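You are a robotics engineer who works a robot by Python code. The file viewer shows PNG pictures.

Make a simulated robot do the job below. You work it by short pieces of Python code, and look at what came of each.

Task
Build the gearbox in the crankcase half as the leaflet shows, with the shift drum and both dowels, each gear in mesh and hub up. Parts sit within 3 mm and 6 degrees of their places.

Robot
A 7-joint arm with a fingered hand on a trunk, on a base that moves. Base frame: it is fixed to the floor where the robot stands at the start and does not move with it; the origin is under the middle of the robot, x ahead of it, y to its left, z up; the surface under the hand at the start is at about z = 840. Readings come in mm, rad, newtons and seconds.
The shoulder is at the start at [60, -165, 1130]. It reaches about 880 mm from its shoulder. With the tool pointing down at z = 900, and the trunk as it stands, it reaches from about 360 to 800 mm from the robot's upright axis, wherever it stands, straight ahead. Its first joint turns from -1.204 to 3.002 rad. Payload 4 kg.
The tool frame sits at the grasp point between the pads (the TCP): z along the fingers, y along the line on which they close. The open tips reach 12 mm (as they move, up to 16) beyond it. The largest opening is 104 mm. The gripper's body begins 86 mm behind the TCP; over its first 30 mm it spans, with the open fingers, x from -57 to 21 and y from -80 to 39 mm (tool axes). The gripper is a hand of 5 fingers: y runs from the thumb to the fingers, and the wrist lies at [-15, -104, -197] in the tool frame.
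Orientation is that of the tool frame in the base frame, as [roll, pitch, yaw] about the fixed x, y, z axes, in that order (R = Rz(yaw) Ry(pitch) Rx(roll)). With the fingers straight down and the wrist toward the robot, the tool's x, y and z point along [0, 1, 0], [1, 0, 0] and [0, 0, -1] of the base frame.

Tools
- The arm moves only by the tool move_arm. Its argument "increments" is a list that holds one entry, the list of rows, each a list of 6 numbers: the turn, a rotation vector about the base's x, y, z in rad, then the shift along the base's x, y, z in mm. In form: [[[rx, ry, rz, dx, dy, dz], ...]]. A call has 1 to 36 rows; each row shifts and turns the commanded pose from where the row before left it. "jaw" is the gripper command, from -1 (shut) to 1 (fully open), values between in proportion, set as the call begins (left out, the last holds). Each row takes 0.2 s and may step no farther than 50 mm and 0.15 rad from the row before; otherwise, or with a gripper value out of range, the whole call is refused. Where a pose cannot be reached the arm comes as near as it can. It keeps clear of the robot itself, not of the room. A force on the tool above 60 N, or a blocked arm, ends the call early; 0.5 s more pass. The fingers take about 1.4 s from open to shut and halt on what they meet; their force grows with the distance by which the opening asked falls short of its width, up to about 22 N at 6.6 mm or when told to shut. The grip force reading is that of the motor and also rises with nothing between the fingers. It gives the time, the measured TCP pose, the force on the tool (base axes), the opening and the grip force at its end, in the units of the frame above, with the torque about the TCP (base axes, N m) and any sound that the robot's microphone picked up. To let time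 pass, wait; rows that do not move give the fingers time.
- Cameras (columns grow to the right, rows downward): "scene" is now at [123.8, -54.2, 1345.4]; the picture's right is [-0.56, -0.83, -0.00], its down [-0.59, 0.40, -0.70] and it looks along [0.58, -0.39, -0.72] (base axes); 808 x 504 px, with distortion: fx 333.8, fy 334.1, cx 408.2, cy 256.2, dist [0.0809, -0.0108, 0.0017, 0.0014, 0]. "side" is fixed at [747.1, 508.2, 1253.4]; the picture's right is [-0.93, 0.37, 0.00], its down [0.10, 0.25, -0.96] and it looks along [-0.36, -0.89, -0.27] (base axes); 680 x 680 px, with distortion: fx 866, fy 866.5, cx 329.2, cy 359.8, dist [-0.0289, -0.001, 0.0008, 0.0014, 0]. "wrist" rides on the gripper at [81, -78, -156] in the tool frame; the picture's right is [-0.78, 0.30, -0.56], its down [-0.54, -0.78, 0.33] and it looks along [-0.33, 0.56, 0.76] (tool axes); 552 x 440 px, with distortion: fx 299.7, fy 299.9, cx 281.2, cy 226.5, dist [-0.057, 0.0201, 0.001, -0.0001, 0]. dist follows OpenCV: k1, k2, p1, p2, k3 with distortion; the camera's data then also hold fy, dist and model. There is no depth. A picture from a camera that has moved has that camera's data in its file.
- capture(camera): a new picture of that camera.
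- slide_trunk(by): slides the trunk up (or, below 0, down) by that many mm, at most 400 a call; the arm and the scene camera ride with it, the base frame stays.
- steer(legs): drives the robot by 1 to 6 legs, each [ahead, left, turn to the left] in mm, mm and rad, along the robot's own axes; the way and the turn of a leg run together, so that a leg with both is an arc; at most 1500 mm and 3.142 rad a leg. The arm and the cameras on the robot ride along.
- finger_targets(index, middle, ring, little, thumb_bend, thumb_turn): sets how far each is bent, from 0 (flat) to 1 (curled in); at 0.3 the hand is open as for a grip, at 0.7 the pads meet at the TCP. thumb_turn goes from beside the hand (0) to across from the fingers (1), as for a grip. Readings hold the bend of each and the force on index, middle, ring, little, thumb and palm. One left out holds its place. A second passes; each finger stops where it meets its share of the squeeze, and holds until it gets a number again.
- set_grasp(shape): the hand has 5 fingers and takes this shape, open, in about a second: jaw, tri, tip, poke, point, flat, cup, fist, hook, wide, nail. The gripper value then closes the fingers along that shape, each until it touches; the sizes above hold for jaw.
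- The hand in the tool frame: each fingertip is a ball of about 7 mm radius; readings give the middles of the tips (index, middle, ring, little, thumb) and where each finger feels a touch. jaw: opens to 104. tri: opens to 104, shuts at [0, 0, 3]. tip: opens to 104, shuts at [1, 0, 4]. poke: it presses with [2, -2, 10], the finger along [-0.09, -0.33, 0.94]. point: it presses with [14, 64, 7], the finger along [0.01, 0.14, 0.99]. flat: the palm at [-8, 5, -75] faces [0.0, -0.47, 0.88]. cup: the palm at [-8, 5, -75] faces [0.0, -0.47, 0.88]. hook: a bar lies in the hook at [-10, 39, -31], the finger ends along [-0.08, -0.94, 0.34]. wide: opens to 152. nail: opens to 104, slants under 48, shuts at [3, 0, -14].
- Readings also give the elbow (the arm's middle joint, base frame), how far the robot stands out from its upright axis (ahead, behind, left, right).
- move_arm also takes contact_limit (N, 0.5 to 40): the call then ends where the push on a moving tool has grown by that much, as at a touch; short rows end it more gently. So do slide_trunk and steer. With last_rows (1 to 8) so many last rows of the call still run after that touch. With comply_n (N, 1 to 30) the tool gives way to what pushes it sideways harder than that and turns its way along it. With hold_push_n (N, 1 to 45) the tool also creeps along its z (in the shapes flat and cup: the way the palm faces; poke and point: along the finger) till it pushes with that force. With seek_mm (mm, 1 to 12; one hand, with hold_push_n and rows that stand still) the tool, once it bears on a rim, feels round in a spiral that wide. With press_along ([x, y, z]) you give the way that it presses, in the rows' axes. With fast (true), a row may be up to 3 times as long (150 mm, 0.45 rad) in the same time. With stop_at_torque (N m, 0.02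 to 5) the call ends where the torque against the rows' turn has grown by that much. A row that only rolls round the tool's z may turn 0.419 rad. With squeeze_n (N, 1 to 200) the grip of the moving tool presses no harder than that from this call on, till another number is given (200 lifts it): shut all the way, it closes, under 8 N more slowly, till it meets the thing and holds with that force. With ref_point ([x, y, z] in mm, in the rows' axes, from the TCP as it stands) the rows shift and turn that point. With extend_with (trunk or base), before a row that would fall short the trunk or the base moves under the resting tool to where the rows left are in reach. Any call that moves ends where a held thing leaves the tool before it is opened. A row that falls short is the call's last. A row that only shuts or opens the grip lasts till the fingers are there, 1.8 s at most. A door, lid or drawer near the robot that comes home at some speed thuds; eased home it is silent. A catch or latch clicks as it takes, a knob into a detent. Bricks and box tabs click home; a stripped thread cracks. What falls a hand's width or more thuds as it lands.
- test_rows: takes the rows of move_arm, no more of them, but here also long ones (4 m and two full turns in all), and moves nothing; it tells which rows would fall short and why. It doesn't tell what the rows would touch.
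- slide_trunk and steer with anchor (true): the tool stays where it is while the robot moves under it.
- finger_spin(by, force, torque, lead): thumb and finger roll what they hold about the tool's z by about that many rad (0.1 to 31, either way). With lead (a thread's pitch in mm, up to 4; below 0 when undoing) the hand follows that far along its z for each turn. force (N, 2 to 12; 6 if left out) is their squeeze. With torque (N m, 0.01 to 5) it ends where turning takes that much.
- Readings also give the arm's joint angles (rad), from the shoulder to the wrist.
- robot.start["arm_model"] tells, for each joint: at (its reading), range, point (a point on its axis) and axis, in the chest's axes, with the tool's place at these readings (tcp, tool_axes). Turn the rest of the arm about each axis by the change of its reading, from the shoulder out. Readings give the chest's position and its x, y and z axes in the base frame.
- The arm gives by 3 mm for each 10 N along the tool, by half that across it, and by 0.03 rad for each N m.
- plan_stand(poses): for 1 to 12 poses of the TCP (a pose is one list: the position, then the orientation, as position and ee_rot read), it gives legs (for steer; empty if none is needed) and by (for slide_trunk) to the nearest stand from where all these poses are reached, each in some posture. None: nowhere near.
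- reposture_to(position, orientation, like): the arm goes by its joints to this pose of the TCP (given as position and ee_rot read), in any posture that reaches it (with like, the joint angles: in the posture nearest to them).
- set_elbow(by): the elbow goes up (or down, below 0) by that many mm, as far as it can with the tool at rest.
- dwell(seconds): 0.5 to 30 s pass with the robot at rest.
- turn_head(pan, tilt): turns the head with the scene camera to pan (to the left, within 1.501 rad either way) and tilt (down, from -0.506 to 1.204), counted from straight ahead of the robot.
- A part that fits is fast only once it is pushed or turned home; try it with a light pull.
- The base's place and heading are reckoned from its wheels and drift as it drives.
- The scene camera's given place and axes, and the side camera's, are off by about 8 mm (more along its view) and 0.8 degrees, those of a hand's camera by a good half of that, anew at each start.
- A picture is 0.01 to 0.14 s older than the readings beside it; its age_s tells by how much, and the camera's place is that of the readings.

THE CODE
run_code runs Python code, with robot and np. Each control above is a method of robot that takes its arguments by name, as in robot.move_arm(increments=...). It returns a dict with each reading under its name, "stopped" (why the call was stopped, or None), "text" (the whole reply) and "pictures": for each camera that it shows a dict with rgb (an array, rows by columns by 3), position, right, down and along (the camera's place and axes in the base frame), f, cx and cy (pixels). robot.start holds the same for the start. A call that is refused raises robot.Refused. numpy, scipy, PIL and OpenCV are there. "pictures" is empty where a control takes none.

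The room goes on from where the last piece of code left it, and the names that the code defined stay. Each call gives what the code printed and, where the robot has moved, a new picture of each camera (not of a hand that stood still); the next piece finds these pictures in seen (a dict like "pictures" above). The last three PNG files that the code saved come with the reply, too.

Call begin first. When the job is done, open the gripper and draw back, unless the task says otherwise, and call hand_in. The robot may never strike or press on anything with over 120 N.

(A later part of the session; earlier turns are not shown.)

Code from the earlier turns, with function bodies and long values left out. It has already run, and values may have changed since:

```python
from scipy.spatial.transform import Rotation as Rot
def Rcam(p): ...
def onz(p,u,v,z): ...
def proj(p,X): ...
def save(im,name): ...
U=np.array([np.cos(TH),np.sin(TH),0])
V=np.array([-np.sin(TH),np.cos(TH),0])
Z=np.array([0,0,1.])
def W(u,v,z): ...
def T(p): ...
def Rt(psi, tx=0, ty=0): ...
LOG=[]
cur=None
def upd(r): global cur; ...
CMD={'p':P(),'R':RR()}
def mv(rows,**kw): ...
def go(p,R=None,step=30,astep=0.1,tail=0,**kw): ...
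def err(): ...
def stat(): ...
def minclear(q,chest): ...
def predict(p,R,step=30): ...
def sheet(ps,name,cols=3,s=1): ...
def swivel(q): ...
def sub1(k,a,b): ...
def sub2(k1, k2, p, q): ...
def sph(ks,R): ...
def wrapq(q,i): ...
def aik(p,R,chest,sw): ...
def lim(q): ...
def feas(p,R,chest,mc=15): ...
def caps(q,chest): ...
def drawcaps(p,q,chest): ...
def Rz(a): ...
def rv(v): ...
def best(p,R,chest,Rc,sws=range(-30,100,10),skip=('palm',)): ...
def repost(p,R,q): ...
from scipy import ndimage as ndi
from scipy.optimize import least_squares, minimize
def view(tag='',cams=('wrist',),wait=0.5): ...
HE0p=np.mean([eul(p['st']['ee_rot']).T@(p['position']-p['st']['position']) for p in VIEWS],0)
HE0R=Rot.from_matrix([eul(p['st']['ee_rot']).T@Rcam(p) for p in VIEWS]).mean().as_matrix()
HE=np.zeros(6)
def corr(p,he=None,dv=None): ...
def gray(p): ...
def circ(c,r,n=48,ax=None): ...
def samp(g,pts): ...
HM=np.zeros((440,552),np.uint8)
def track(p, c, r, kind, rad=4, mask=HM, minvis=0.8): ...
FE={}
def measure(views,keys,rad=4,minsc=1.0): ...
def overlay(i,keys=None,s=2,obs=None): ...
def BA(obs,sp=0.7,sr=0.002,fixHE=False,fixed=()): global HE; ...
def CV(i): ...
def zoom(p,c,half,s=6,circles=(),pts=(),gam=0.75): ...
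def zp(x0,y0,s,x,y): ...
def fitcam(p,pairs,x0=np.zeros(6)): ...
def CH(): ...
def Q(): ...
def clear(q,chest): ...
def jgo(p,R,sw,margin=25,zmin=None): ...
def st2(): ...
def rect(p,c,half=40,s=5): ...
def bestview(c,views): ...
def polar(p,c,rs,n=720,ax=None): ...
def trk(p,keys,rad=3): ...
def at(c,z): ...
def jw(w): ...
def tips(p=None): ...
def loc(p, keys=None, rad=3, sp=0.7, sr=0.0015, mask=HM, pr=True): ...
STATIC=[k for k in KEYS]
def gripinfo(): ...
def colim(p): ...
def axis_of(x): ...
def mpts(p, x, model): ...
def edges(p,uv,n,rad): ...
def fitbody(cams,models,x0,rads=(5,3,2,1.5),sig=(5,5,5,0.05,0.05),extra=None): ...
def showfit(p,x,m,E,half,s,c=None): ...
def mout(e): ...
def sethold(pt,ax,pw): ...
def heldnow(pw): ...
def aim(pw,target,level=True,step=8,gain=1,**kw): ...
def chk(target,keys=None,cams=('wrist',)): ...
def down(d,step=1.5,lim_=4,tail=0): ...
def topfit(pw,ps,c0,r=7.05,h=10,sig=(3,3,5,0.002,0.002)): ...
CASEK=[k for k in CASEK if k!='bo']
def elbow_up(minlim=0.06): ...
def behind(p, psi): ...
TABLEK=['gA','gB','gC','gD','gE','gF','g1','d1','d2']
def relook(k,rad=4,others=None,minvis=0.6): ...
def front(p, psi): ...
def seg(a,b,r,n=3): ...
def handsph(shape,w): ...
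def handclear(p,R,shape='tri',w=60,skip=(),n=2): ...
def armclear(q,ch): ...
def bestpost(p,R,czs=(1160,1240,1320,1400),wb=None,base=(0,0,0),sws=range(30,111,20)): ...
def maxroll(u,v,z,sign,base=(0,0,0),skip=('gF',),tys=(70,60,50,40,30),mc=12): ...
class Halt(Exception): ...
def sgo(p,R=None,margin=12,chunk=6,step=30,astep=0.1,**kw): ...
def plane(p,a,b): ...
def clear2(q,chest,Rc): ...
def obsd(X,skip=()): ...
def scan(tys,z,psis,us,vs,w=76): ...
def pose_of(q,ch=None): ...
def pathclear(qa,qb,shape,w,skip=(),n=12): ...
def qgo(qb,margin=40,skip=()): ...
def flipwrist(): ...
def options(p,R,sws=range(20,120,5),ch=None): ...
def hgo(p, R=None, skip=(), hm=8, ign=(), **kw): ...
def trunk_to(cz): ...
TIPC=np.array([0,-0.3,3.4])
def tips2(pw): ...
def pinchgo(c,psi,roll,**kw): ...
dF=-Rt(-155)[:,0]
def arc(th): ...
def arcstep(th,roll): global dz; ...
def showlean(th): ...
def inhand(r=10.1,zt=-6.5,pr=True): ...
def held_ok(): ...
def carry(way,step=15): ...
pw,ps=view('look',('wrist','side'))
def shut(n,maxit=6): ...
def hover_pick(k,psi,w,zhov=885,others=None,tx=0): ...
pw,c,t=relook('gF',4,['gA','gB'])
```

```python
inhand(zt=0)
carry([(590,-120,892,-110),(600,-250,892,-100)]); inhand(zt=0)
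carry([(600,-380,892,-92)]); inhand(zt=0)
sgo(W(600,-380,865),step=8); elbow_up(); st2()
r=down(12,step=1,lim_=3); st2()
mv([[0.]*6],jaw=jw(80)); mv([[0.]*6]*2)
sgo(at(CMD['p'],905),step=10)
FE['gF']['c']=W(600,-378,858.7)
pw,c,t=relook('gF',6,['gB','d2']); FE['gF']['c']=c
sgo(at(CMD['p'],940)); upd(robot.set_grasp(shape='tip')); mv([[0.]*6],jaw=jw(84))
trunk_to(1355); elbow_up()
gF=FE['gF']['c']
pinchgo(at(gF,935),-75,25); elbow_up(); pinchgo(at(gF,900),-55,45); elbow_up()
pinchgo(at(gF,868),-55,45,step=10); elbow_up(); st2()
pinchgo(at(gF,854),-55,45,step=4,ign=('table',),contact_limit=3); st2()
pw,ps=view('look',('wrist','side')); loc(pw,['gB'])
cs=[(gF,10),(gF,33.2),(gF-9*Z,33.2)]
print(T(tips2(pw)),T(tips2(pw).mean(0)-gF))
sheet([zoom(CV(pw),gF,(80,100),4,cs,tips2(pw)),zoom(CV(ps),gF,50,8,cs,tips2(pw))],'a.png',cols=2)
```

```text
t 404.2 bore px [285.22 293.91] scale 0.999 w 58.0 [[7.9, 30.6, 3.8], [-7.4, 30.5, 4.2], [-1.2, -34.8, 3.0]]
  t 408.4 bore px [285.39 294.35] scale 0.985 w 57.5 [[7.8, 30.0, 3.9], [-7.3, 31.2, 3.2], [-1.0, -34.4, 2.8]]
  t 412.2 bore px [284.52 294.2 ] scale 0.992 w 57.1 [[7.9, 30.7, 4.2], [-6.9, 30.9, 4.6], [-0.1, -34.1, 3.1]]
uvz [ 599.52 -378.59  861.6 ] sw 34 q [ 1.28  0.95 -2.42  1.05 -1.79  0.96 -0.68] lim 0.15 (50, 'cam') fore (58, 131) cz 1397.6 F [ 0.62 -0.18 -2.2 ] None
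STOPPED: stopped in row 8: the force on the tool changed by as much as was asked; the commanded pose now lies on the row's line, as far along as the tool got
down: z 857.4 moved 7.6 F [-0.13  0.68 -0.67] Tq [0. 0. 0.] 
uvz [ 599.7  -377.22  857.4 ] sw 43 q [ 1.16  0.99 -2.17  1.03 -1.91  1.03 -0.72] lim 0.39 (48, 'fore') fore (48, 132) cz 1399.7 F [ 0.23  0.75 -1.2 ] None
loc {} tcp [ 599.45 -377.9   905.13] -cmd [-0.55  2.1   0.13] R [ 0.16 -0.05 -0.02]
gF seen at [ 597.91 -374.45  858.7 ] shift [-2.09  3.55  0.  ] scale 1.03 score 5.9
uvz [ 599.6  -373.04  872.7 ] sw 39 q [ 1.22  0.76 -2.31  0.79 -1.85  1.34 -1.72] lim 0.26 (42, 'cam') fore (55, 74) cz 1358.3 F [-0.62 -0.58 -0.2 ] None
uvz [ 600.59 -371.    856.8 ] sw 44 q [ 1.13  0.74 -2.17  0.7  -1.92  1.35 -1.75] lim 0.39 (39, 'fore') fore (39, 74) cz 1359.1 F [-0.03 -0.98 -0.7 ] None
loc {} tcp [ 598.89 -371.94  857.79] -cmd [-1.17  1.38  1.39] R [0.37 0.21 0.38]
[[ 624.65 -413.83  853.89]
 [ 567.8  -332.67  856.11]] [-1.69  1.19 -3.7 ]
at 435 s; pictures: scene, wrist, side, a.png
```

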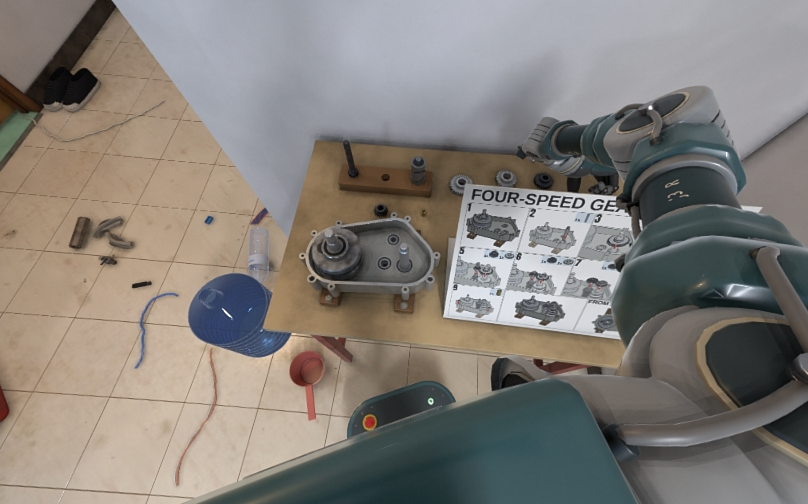

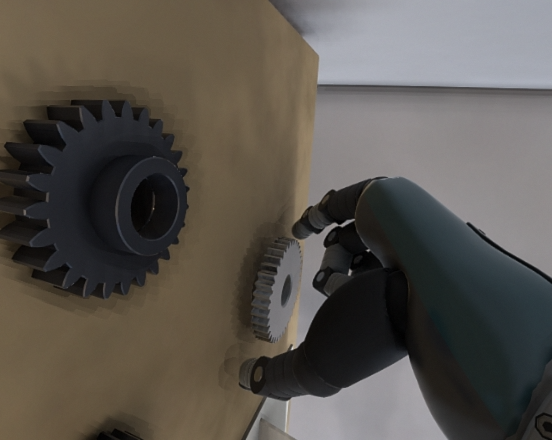

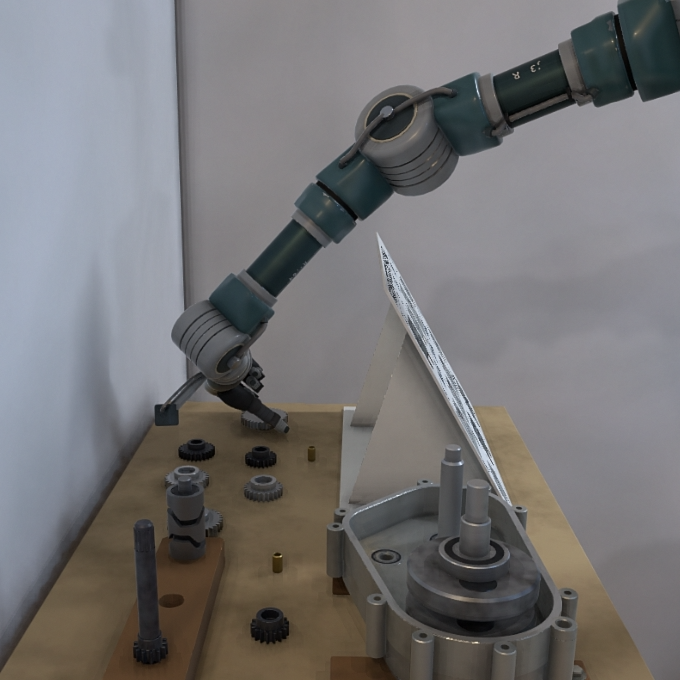

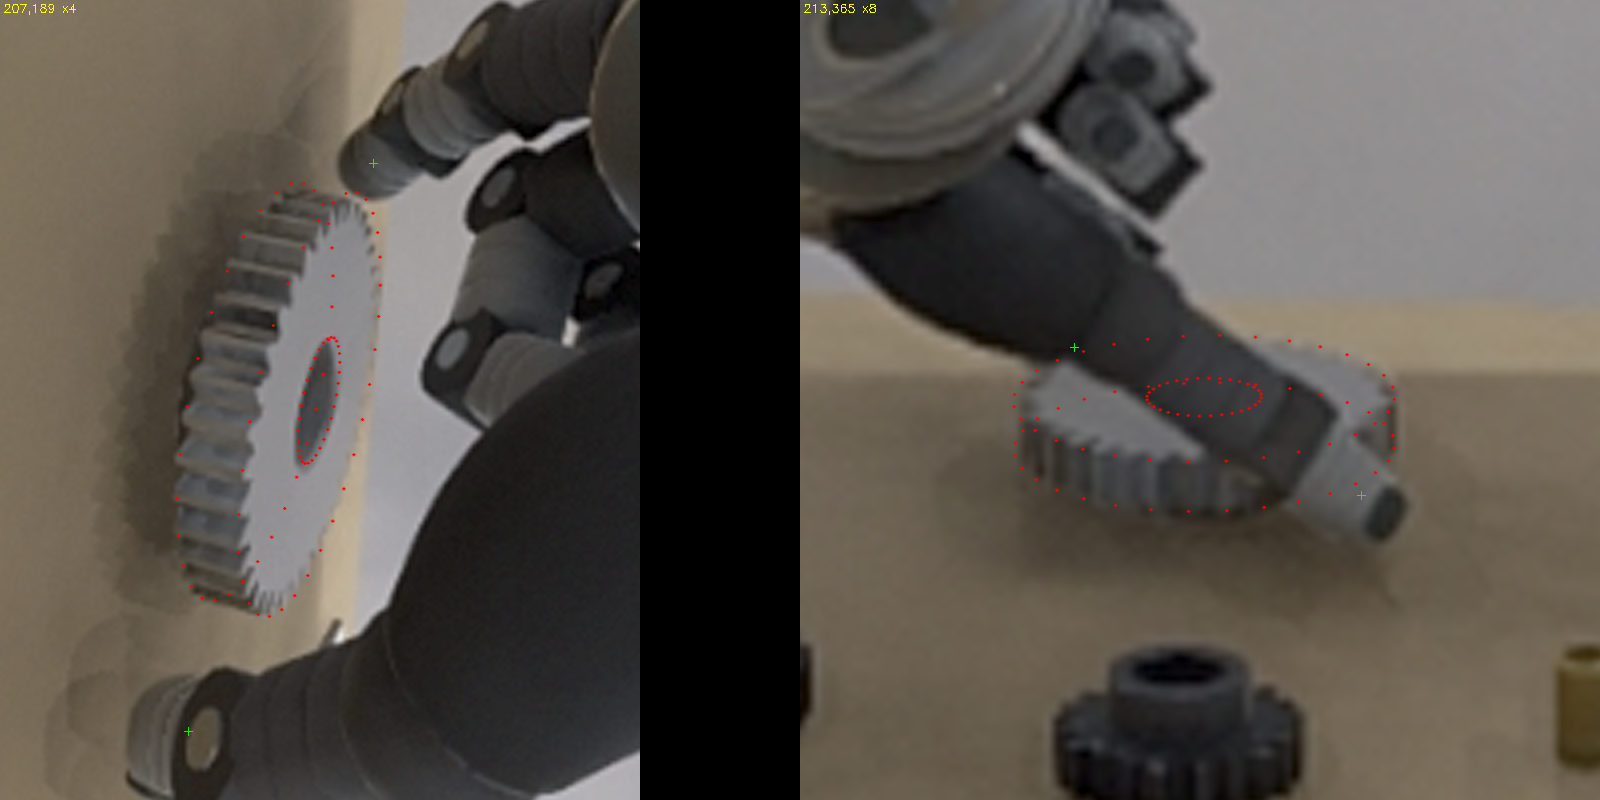

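```python
go(CMD['p']+1.0*U-1.2*V-1.3*Z)
shut(12); st2()
go(CMD['p']+12*Z,step=3); held_ok(); elbow_up()
cc=W(600,-380,895)
pinchgo(cc,-55,45,step=8,ign=('table',)); elbow_up()
for psi,roll in [(-75,25),(-100,3),(-130,-22),(-155,-47)]:
    pinchgo(cc,psi,roll,astep=0.08); held_ok(); elbow_up()
st2(); gripinfo()
pinchgo(W(600,-385,880),-155,-47,step=7)
r=down(10,step=1,lim_=2.5); st2(); gripinfo()
c0=CMD['p']+CMD['R']@TIPC; print(T(c0))
pw,ps=view('held',('wrist','side')); loc(pw,['gB','d2']); showlean(0)
```

```text
w 60.2 gf 12.3 ff [12.4, 0.0, 0.1, 0.0, 12.4, 0.1] tips [[-1.3, 36.5, 3.9], [-9.6, -2.4, -57.7], [-0.1, -38.0, 2.9]] touch [[-1.6, 33.3, 3.6], None, None, None, [-1.0, -32.7, 1.9]] F [0.09 0.25 0.18]
uvz [ 601.14 -372.84  855.7 ] sw 43 q [ 1.12  0.74 -2.17  0.69 -1.92  1.34 -1.76] lim 0.39 (39, 'fore') fore (39, 72) cz 1359.1 F [-0.57 -0.45  0.1 ] None
uvz [ 598.52 -375.65  899.  ] sw 37 q [ 1.26  0.75 -2.39  0.91 -1.67  1.46  0.58] lim 0.18 (58, 'fore') fore (58, 91) cz 1366.0 F [ 0.76 -0.01 -3.1 ] None
w 58.3 gf 12.1 ff [13.3, 0.0, 0.1, 0.0, 12.5, 0.1] tips [[-0.2, 37.4, 4.3], [-9.6, -2.4, -57.7], [-0.2, -36.9, 3.0]] touch [[0.5, 33.0, 4.5], None, None, None, [-0.3, -32.7, 3.3]] F [ 0.76 -0.01 -3.1 ]
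STOPPED: stopped in row 6: the force on the tool changed by as much as was asked; the commanded pose now lies on the row's line, as far along as the tool got
down: z 879.3 moved 3.0 F [-0.13  0.37 -1.42] Tq [ 0.01 -0.03 -0.02] 
uvz [ 598.15 -380.78  879.3 ] sw 47 q [ 1.13  0.78 -2.14  0.84 -1.84  1.53  0.54] lim 0.42 (32, 'fore') fore (32, 93) cz 1358.1 F [ 0.12  1.02 -2.6 ] None
w 58.2 gf 12.2 ff [13.6, 0.0, 0.1, 0.0, 12.6, 0.0] tips [[-0.2, 37.4, 4.3], [-9.6, -2.4, -57.7], [-0.2, -36.9, 3.0]] touch [[0.9, 33.2, 3.7], None, None, None, [0.2, -31.7, 3.2]] F [-0.13  0.37 -1.42]
[ 600.   -384.99  876.97]
loc {} tcp [ 596.09 -382.22  879.03] -cmd [-2.58  0.66 -0.27] R [-0.12 -0.03 -0.1 ]
at 460 s; pictures: scene, wrist, side, a.png
```

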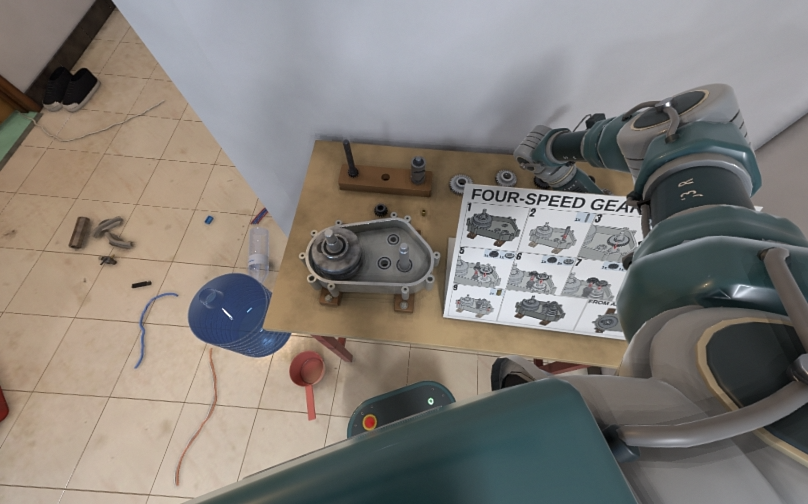

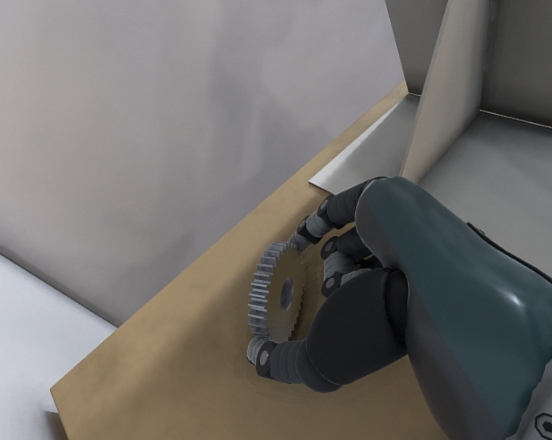

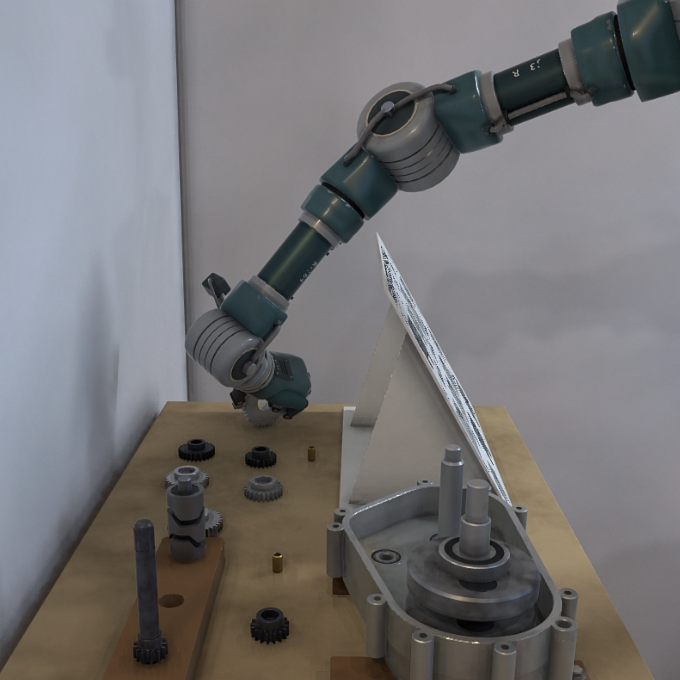

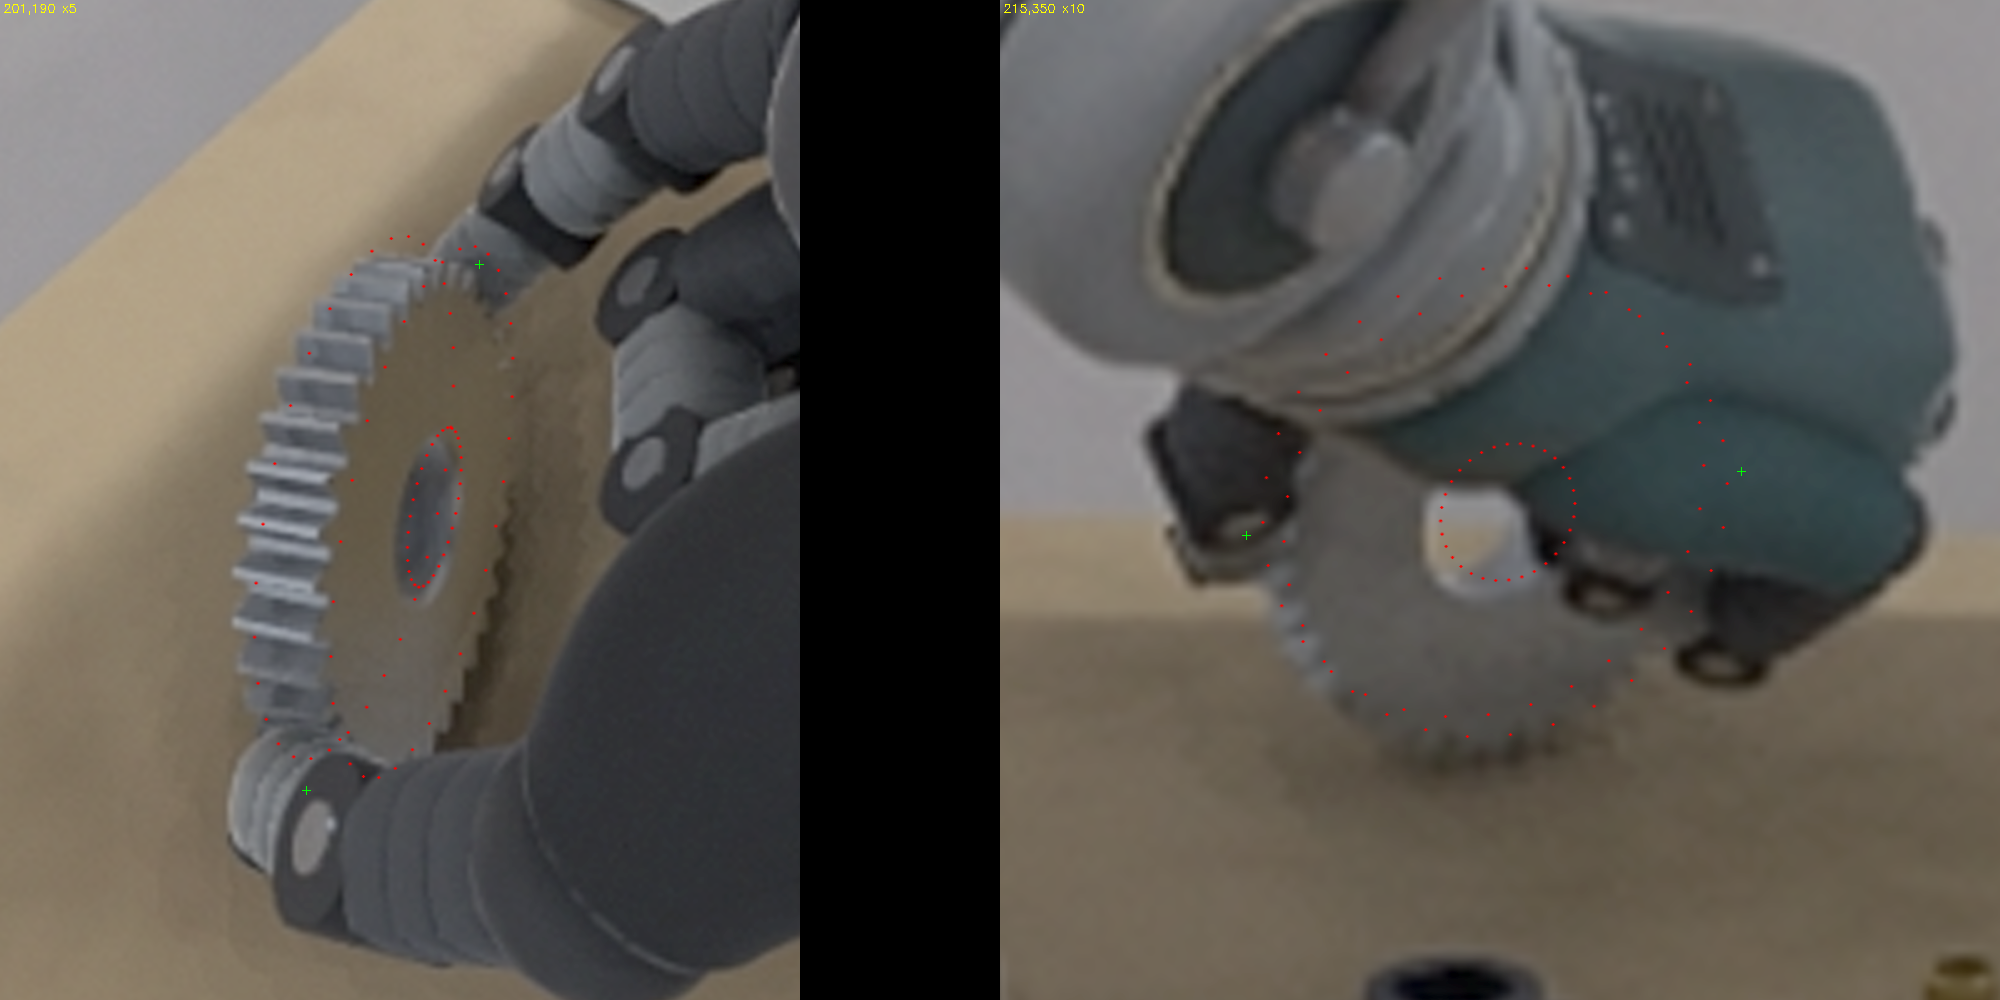

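```python
elbow_up()
go(CMD['p']+2.6*dF-0.6*Z,step=1,tail=3); print(T(cur['mean force']))
mv([[0.]*6],jaw=jw(73)); mv([[0.]*6]*2); gripinfo()
pw,ps=view('held',('wrist','side')); loc(pw,['gB','d2'])
n=-dF; c=at(tips2(pw).mean(0),873.5)
def fitstand(c,n):
    # flat-face bore ring in the wrist picture and the side picture
    best=[]
    for cam in (CV(pw),CV(ps)):
        best.append(zoom(cam,c,(80,100) if cam['cam']=='wrist' else 50,5 if cam['cam']=='wrist' else 10,[(c-4.5*n,10.1,n),(c-4.5*n,33.2,n),(c+4.5*n,33.2,n)],tips2(pw)))
    sheet(best,'a.png',cols=2)
fitstand(c,n); print(T(tips2(pw)))
```

```text
[ 0.1   0.36 -1.49]
w 72.3 gf 0.0 ff [0.0, 0.0, 0.0, 0.0, 0.0, 0.1] tips [[0.6, 44.1, 3.5], [-9.0, -4.1, -47.2], [-0.2, -44.2, 3.0]] touch None F [-0.07  0.03 -0.26]
loc {} tcp [ 595.77 -379.33  879.75] -cmd [-1.81  1.19  1.05] R [-0.15 -0.06  0.04]
[[ 557.18 -400.91  878.04]
 [ 636.58 -362.26  877.32]]
at 465 s; pictures: scene, wrist, side, a.png
```

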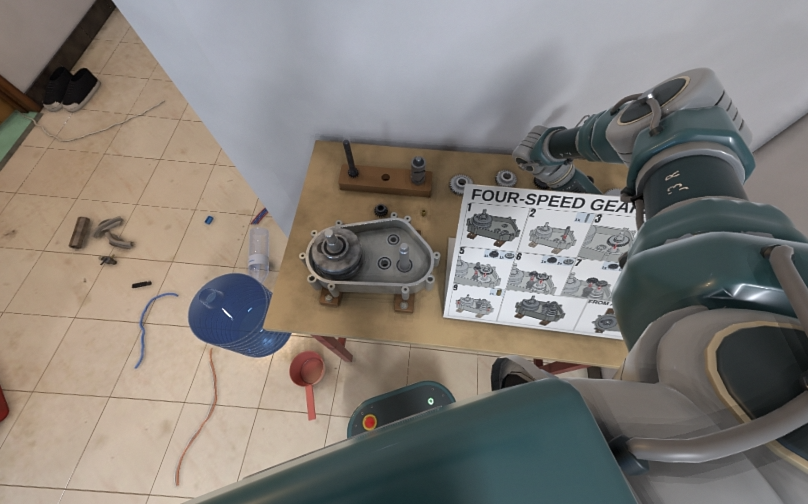

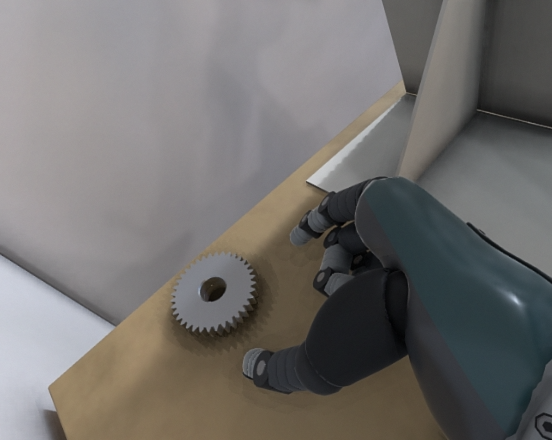

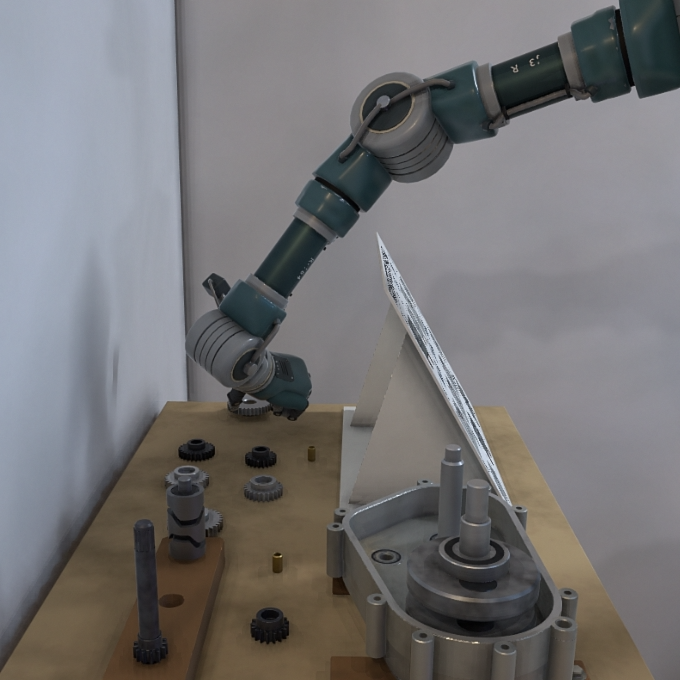

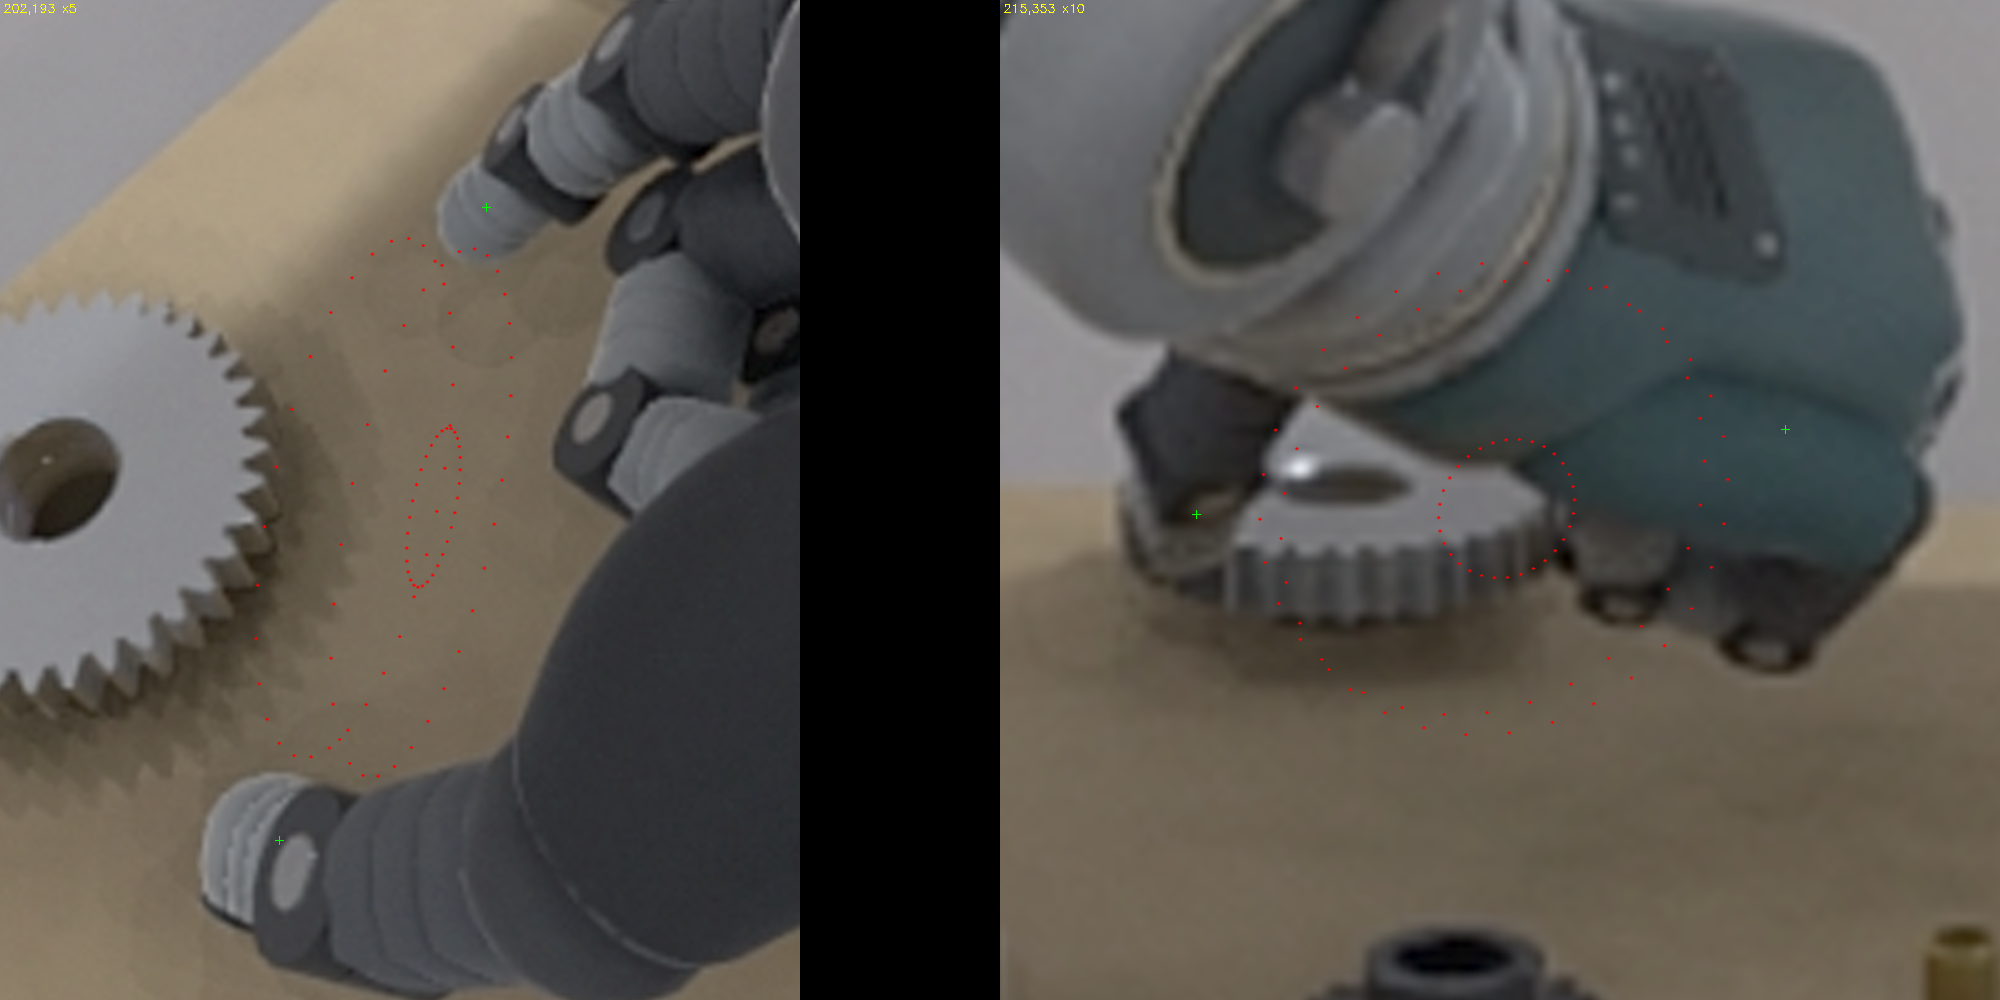

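```python
FE['gF']['c']=onz(CV(pw),213,290,858.7); print(T(FE['gF']['c']))
mv([[0.]*6],jaw=jw(84))
pinchgo(W(600,-385,925),-155,-47,step=15); elbow_up()
pinchgo(W(600,-400,925),-125,-20); pinchgo(W(605,-410,920),-90,0); elbow_up(); st2()
pw,c,t=relook('gF',6,['gB','d2']); FE['gF']['c']=c
for psi in (-35,-45,-55):
    R=Rt(psi,0,-45); p=at(c,854)-R@TIPC
    for cz in (1320,1350): print(psi,cz,handclear(p,R,'tip',80,n=3),[(o[0],o[1],o[2],round(float(o[3][3]),2)) for o in options(p,R,[35,45],np.array([4,-4,cz]))])
```

```text
[ 623.63 -431.48  858.7 ]
uvz [ 602.98 -406.82  922.5 ] sw 50 q [ 1.52  1.2  -2.34  1.28 -1.96  1.15 -0.81] lim 0.22 (49, 'cam') fore (81, 131) cz 1365.8 F [-0.66 -0.49  1.1 ] None
loc {} tcp [ 604.14 -408.48  924.25] -cmd [-0.86  1.82  0.85] R [ 0.09 -0.09 -0.19]
gF seen at [ 624.26 -432.68  858.7 ] shift [ 0.63 -1.21  0.  ] scale 1.02 score 6.3
-35 1320 [(10, 'table', 0), (31, 'gD', 43), (45, 'gB', 43)] [(35, 0.13, (34, 'fore'), 1.01), (45, 0.36, (24, 'fore'), 1.01)]
-35 1350 [(10, 'table', 0), (31, 'gD', 43), (45, 'gB', 43)] [(35, 0.22, (33, 'fore'), 0.89), (45, 0.45, (24, 'fore'), 0.89)]
-45 1320 [(10, 'table', 0), (31, 'gD', 43), (44, 'wall', 28)] [(35, 0.18, (38, 'fore'), 0.82), (45, 0.4, (29, 'fore'), 0.82)]
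-45 1350 [(10, 'table', 0), (31, 'gD', 43), (44, 'wall', 28)] [(35, 0.27, (34, 'fore'), 0.67), (45, 0.48, (27, 'fore'), 0.67)]
-55 1320 [(10, 'table', 0), (18, 'wall', 43), (36, 'gD', 43)] [(35, 0.26, (18, 'cam'), 0.55), (45, 0.46, (18, 'cam'), 0.55)]
-55 1350 [(10, 'table', 0), (18, 'wall', 43), (36, 'gD', 43)] []
at 474 s; pictures: scene, wrist, side
```

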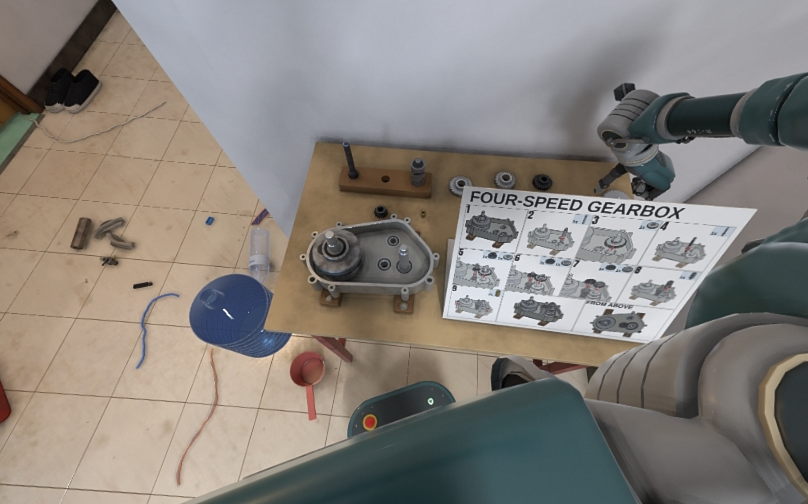

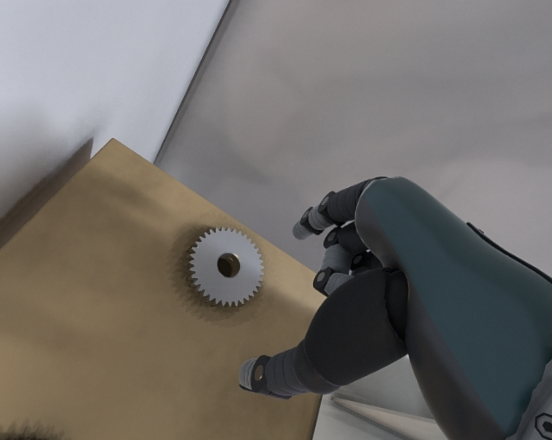

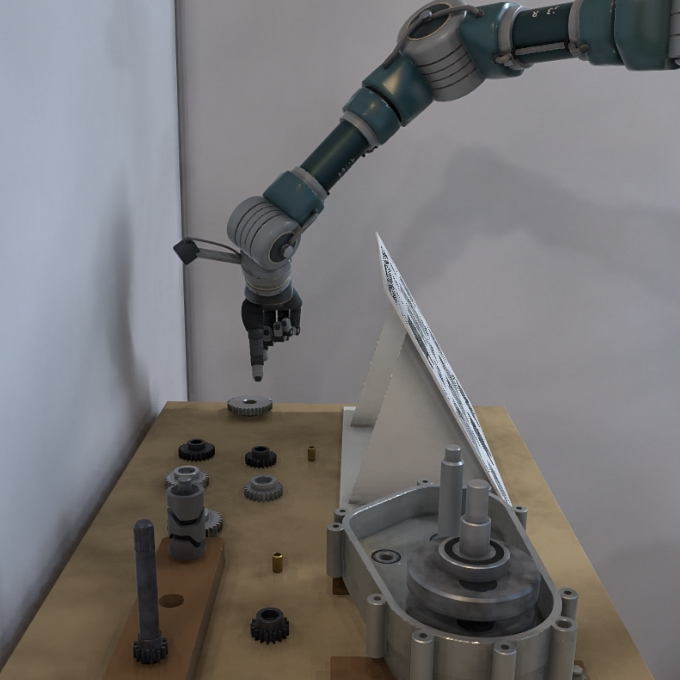

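```python
def phase(p,c,N,R,sign=1,arc=None,ax=None):
    # angle (deg, from u toward v) of a tooth tip, modulo the pitch; c = centre of the teeth's top face
    n=1440; an=np.linspace(0,2*np.pi,n,endpoint=False); po=polar(p,c,np.linspace(R-3.0,R-1.0,5),n,ax).mean(0)
    po=po-ndi.uniform_filter1d(po,int(round(n/N)),mode='wrap'); w=np.ones(n)
    if arc is not None:
        w=np.zeros(n)
        for a0,a1 in arc:
            t=((np.degrees(an)-a0)%360)/((a1-a0)%360 or 360); w+=np.where(t<=1,np.sin(np.pi*np.clip(t,0,1))**0.5,0)
    F=(sign*po*w*np.exp(1j*N*an)).sum()/w.sum(); return (np.degrees(np.angle(F))/N)%(360/N),abs(F)
def teethpts(c,N,R,ph): a=np.radians(ph+np.arange(N)*360/N)[:,None]; return c+R*(np.cos(a)*U+np.sin(a)*V)
upd(robot.set_grasp(shape='tri')); mv([[0.]*6],jaw=jw(80))
pw,c=hover_pick('gF',-80,80,others=['gB','d2'])
go(CMD['p']+at(c-pw['tcp'],0)+(866-pw['tcp'][2])*Z,step=8); elbow_up()
r=down(8.5,step=2,lim_=2.5); st2()
shut(12); go(CMD['p']+8*Z,step=4); held_ok()
go(W(600,-376,866),step=10); elbow_up(); held_ok()
r=down(12,step=1,lim_=3); st2()
mv([[0.]*6],jaw=jw(84)); mv([[0.]*6]*2)
sgo(at(CMD['p'],925),step=12); upd(robot.set_grasp(shape='tip')); mv([[0.]*6],jaw=jw(84))
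FE['gF']['c']=W(600,-375,858.7)
pw,c,t=relook('gF',6,['gB','d2']); FE['gF']['c']=c
ph,a=phase(CV(pw),c,36,33.2); print(ph,a)
save(zoom(CV(pw),c,50,8,[(c,10.1)],teethpts(c,36,33.2,ph)),'a.png')
```

```text
loc {} tcp [ 623.12 -429.8   906.35] -cmd [-1.14  2.88  1.35] R [-0.07  0.12 -0.19]
gF seen at [ 624.11 -431.58  858.7 ] shift [-0.15  1.11  0.  ] scale 1.03 score 6.1
uvz [ 623.47 -431.45  875.1 ] sw 42 q [ 1.4   1.13 -2.36  1.11 -1.97  0.94 -0.94] lim 0.21 (44, 'cam') fore (56, 127) cz 1354.3 F [-0.87 -0.25  0.3 ] None
loc {} tcp [ 623.41 -433.53  876.27] -cmd [-1.83  0.93  0.92] R [-0.28  0.19 -0.25]
gF seen at [ 622.77 -433.97  858.7 ] shift [-1.34 -2.39  0.  ] scale 1.02 score 5.6
down: z 857.1 moved 8.0 F [-0.3   0.25  0.01] Tq [-0.04 -0.01  0.  ] 
uvz [ 624.33 -433.26  857.1 ] sw 45 q [ 1.24  1.13 -2.18  1.05 -2.01  0.94 -0.97] lim 0.39 (41, 'fore') fore (41, 128) cz 1354.6 F [-0.28  0.42  0.9 ] None
w 58.2 gf 12.0 ff [6.3, 5.7, 0.0, 0.1, 11.8, 0.0] tips [[9.2, 37.1, 4.1], [-9.9, 35.9, 4.5], [0.6, -37.5, 3.3]] touch [[8.6, 31.5, 3.1], [-8.4, 32.3, 4.2], None, None, [0.9, -33.6, 3.3]] F [-0.14 -0.1  -0.11]
STOPPED: stopped in row 12: the force on the tool changed by as much as was asked; the commanded pose now lies on the row's line, as far along as the tool got
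down: z 857.0 moved 9.0 F [-0.29 -0.19 -1.07] Tq [-0.01  0.01  0.  ] 
uvz [ 598.27 -374.02  857.  ] sw 48 q [ 1.27  1.13 -2.18  1.26 -2.12  1.06 -0.77] lim 0.39 (31, 'fore') fore (31, 154) cz 1360.3 F [ 0.06 -0.41 -0.6 ] None
loc {} tcp [ 599.8  -374.9   923.72] -cmd [-0.2   1.1  -1.28] R [ 0.04 -0.18 -0.  ]
gF seen at [ 600.38 -373.27  858.7 ] shift [0.38 1.73 0.  ] scale 1.03 score 6.1
5.288574984329988 11.217780767629424
at 501 s; pictures: scene, wrist, side, a.png
```

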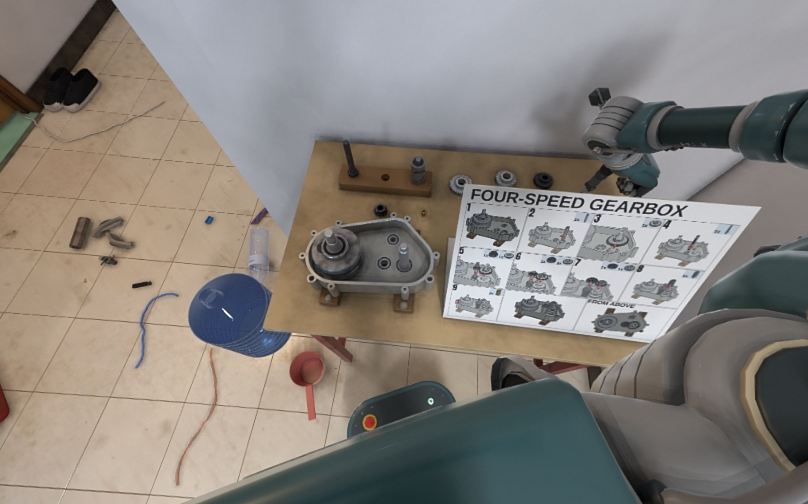

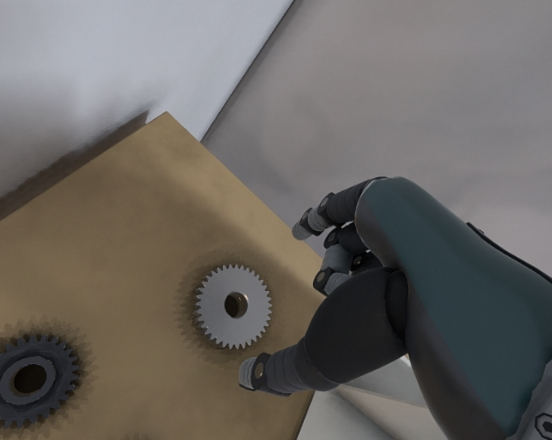

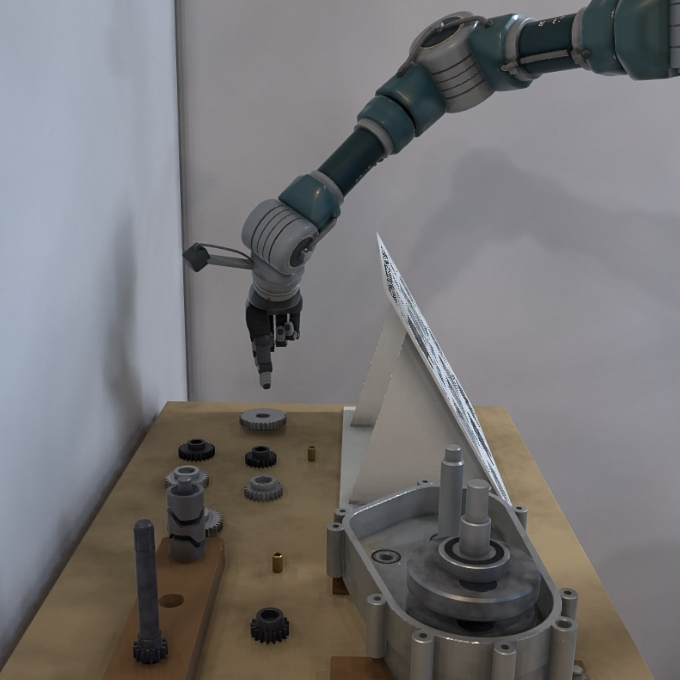

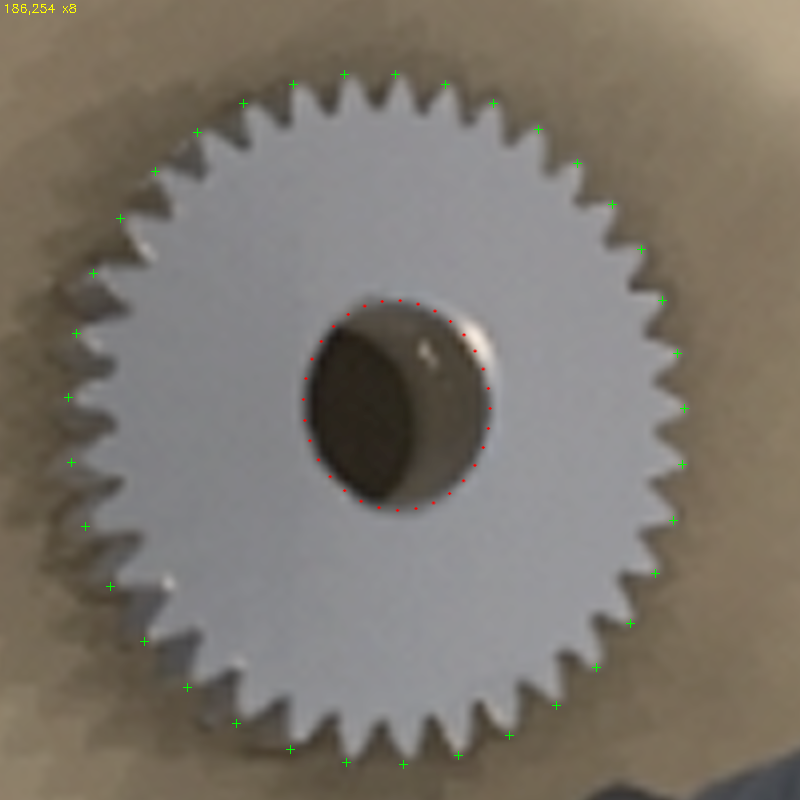

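```python
def loc(p,keys=None,rad=3,sp=0.6,sr=0.0015,mask=HM,pr=True):
    def tool(pc):
        Rtool=Rcam(pc)@rv(HE[:3]).T@HE0R.T; return pc['position']-Rtool@(HE0p+HE0R@HE[3:]),Rtool
    p['dv']=np.zeros(6); tcp,Rtool=tool(CV(p))
    dv0=np.r_[0,0,0,0.45*(np.array(p['st']['position'])-tcp)]; p['dv']=dv0.copy(); use={}
    for it in range(2):
        pc=CV(p); use={}
        for k in keys or STATIC:
            t=track(pc,FE[k]['c'],FE[k]['r'],FE[k]['kind'],rad if it==0 else 1.5,mask=mask)
            if t and t[2]>1.3 and abs(t[1]-1)<0.12: use[k]=t[0]
        if not use: break
        X=np.array([FE[k]['c'] for k in use]); uv=np.array(list(use.values()))
        o=least_squares(lambda x:np.r_[((proj(corr(p,HE,x),X)-uv)/0.15).ravel(),x[:3]/sr,(x[3:]-dv0[3:])/sp],p['dv'],loss='soft_l1',x_scale=[.001]*3+[.5]*3)
        p['dv']=o.x
    pc=CV(p); tcp,Rtool=tool(pc); p['tcp']=tcp; p['Rtool']=Rtool
    if pr: print('loc n',len(use),'maxres',round(max([float(np.linalg.norm(proj(pc,FE[k]['c'])[0]-v)) for k,v in use.items()] or [0]),2),'tcp',T(tcp),'-cmd',T(tcp-p['cp']),'R',np.degrees(T(Rot.from_matrix(Rtool@p['cR'].T).as_rotvec())))
    return tcp,Rtool
loc(pw,['gB','d2']); c1=onz(CV(pw),*t[0],858.6)
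pinchgo(at(c,905),-80,5); pw,c2,t=relook('gF',4,['gB','d2'])
gF=(c1+at(c2,858.6))/2; print(T(c1),T(c2)); FE['gF']['c']=gF
pinchgo(at(gF,905),-65,28); elbow_up(); pinchgo(at(gF,880),-49.7,45); elbow_up()
offs=[]
for z in (868,860):
    pinchgo(at(gF,z),-49.7,45,step=8,ign=('table',)); pw=view('look'); loc(pw,['gB']); offs.append(pw['tcp']-pw['cp'])
elbow_up(); off=np.mean(offs,0)
pinchgo(at(gF,854)-off,-49.7,45,step=3,ign=('table',)); st2()
pw,ps=view('look',('wrist','side')); loc(pw,['gB'])
cs=[(gF,10),(gF,33.2),(gF-9*Z,33.2)]
print('pinch-centre',T(pw['tcp']+pw['Rtool']@TIPC-gF))
sheet([zoom(CV(pw),gF,(80,100),4,cs,tips2(pw)),zoom(CV(ps),gF,50,8,cs,tips2(pw))],'a.png',cols=2)
```

```text
loc n 0 maxres 0 tcp [ 599.54 -374.72  923.8 ] -cmd [-0.46  1.28 -1.2 ] R [ 0.04 -0.18 -0.  ]
loc n 0 maxres 0 tcp [ 601.17 -371.36  907.52] -cmd [ 0.45  2.15 -0.87] R [ 0.39 -0.3  -0.04]
gF seen at [ 600.53 -372.84  858.7 ] shift [0.15 0.43 0.  ] scale 1.03 score 5.9
[ 600.06 -373.16  858.6 ] [ 600.53 -372.84  858.7 ]
loc n 0 maxres 0 tcp [ 601.18 -370.21  869.79] -cmd [-1.14  1.46 -0.62] R [ 0.37 -0.17 -0.12]
loc n 0 maxres 0 tcp [ 601.87 -369.69  861.9 ] -cmd [-0.45  1.98 -0.51] R [ 0.33 -0.16 -0.05]
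uvz [ 603.13 -370.6   855.5 ] sw 35 q [ 1.22  0.74 -2.38  0.81 -1.86  1.26 -1.7 ] lim 0.18 (46, 'fore') fore (46, 86) cz 1357.8 F [ 0.44 -0.79  0.1 ] None
loc n 0 maxres 0 tcp [ 602.39 -371.76  855.14] -cmd [-0.72  1.63 -1.82] R [ 0.39 -0.2  -0.04]
pinch-centre [ 0.08 -0.07 -5.88]
at 513 s; pictures: scene, wrist, side, a.png
```

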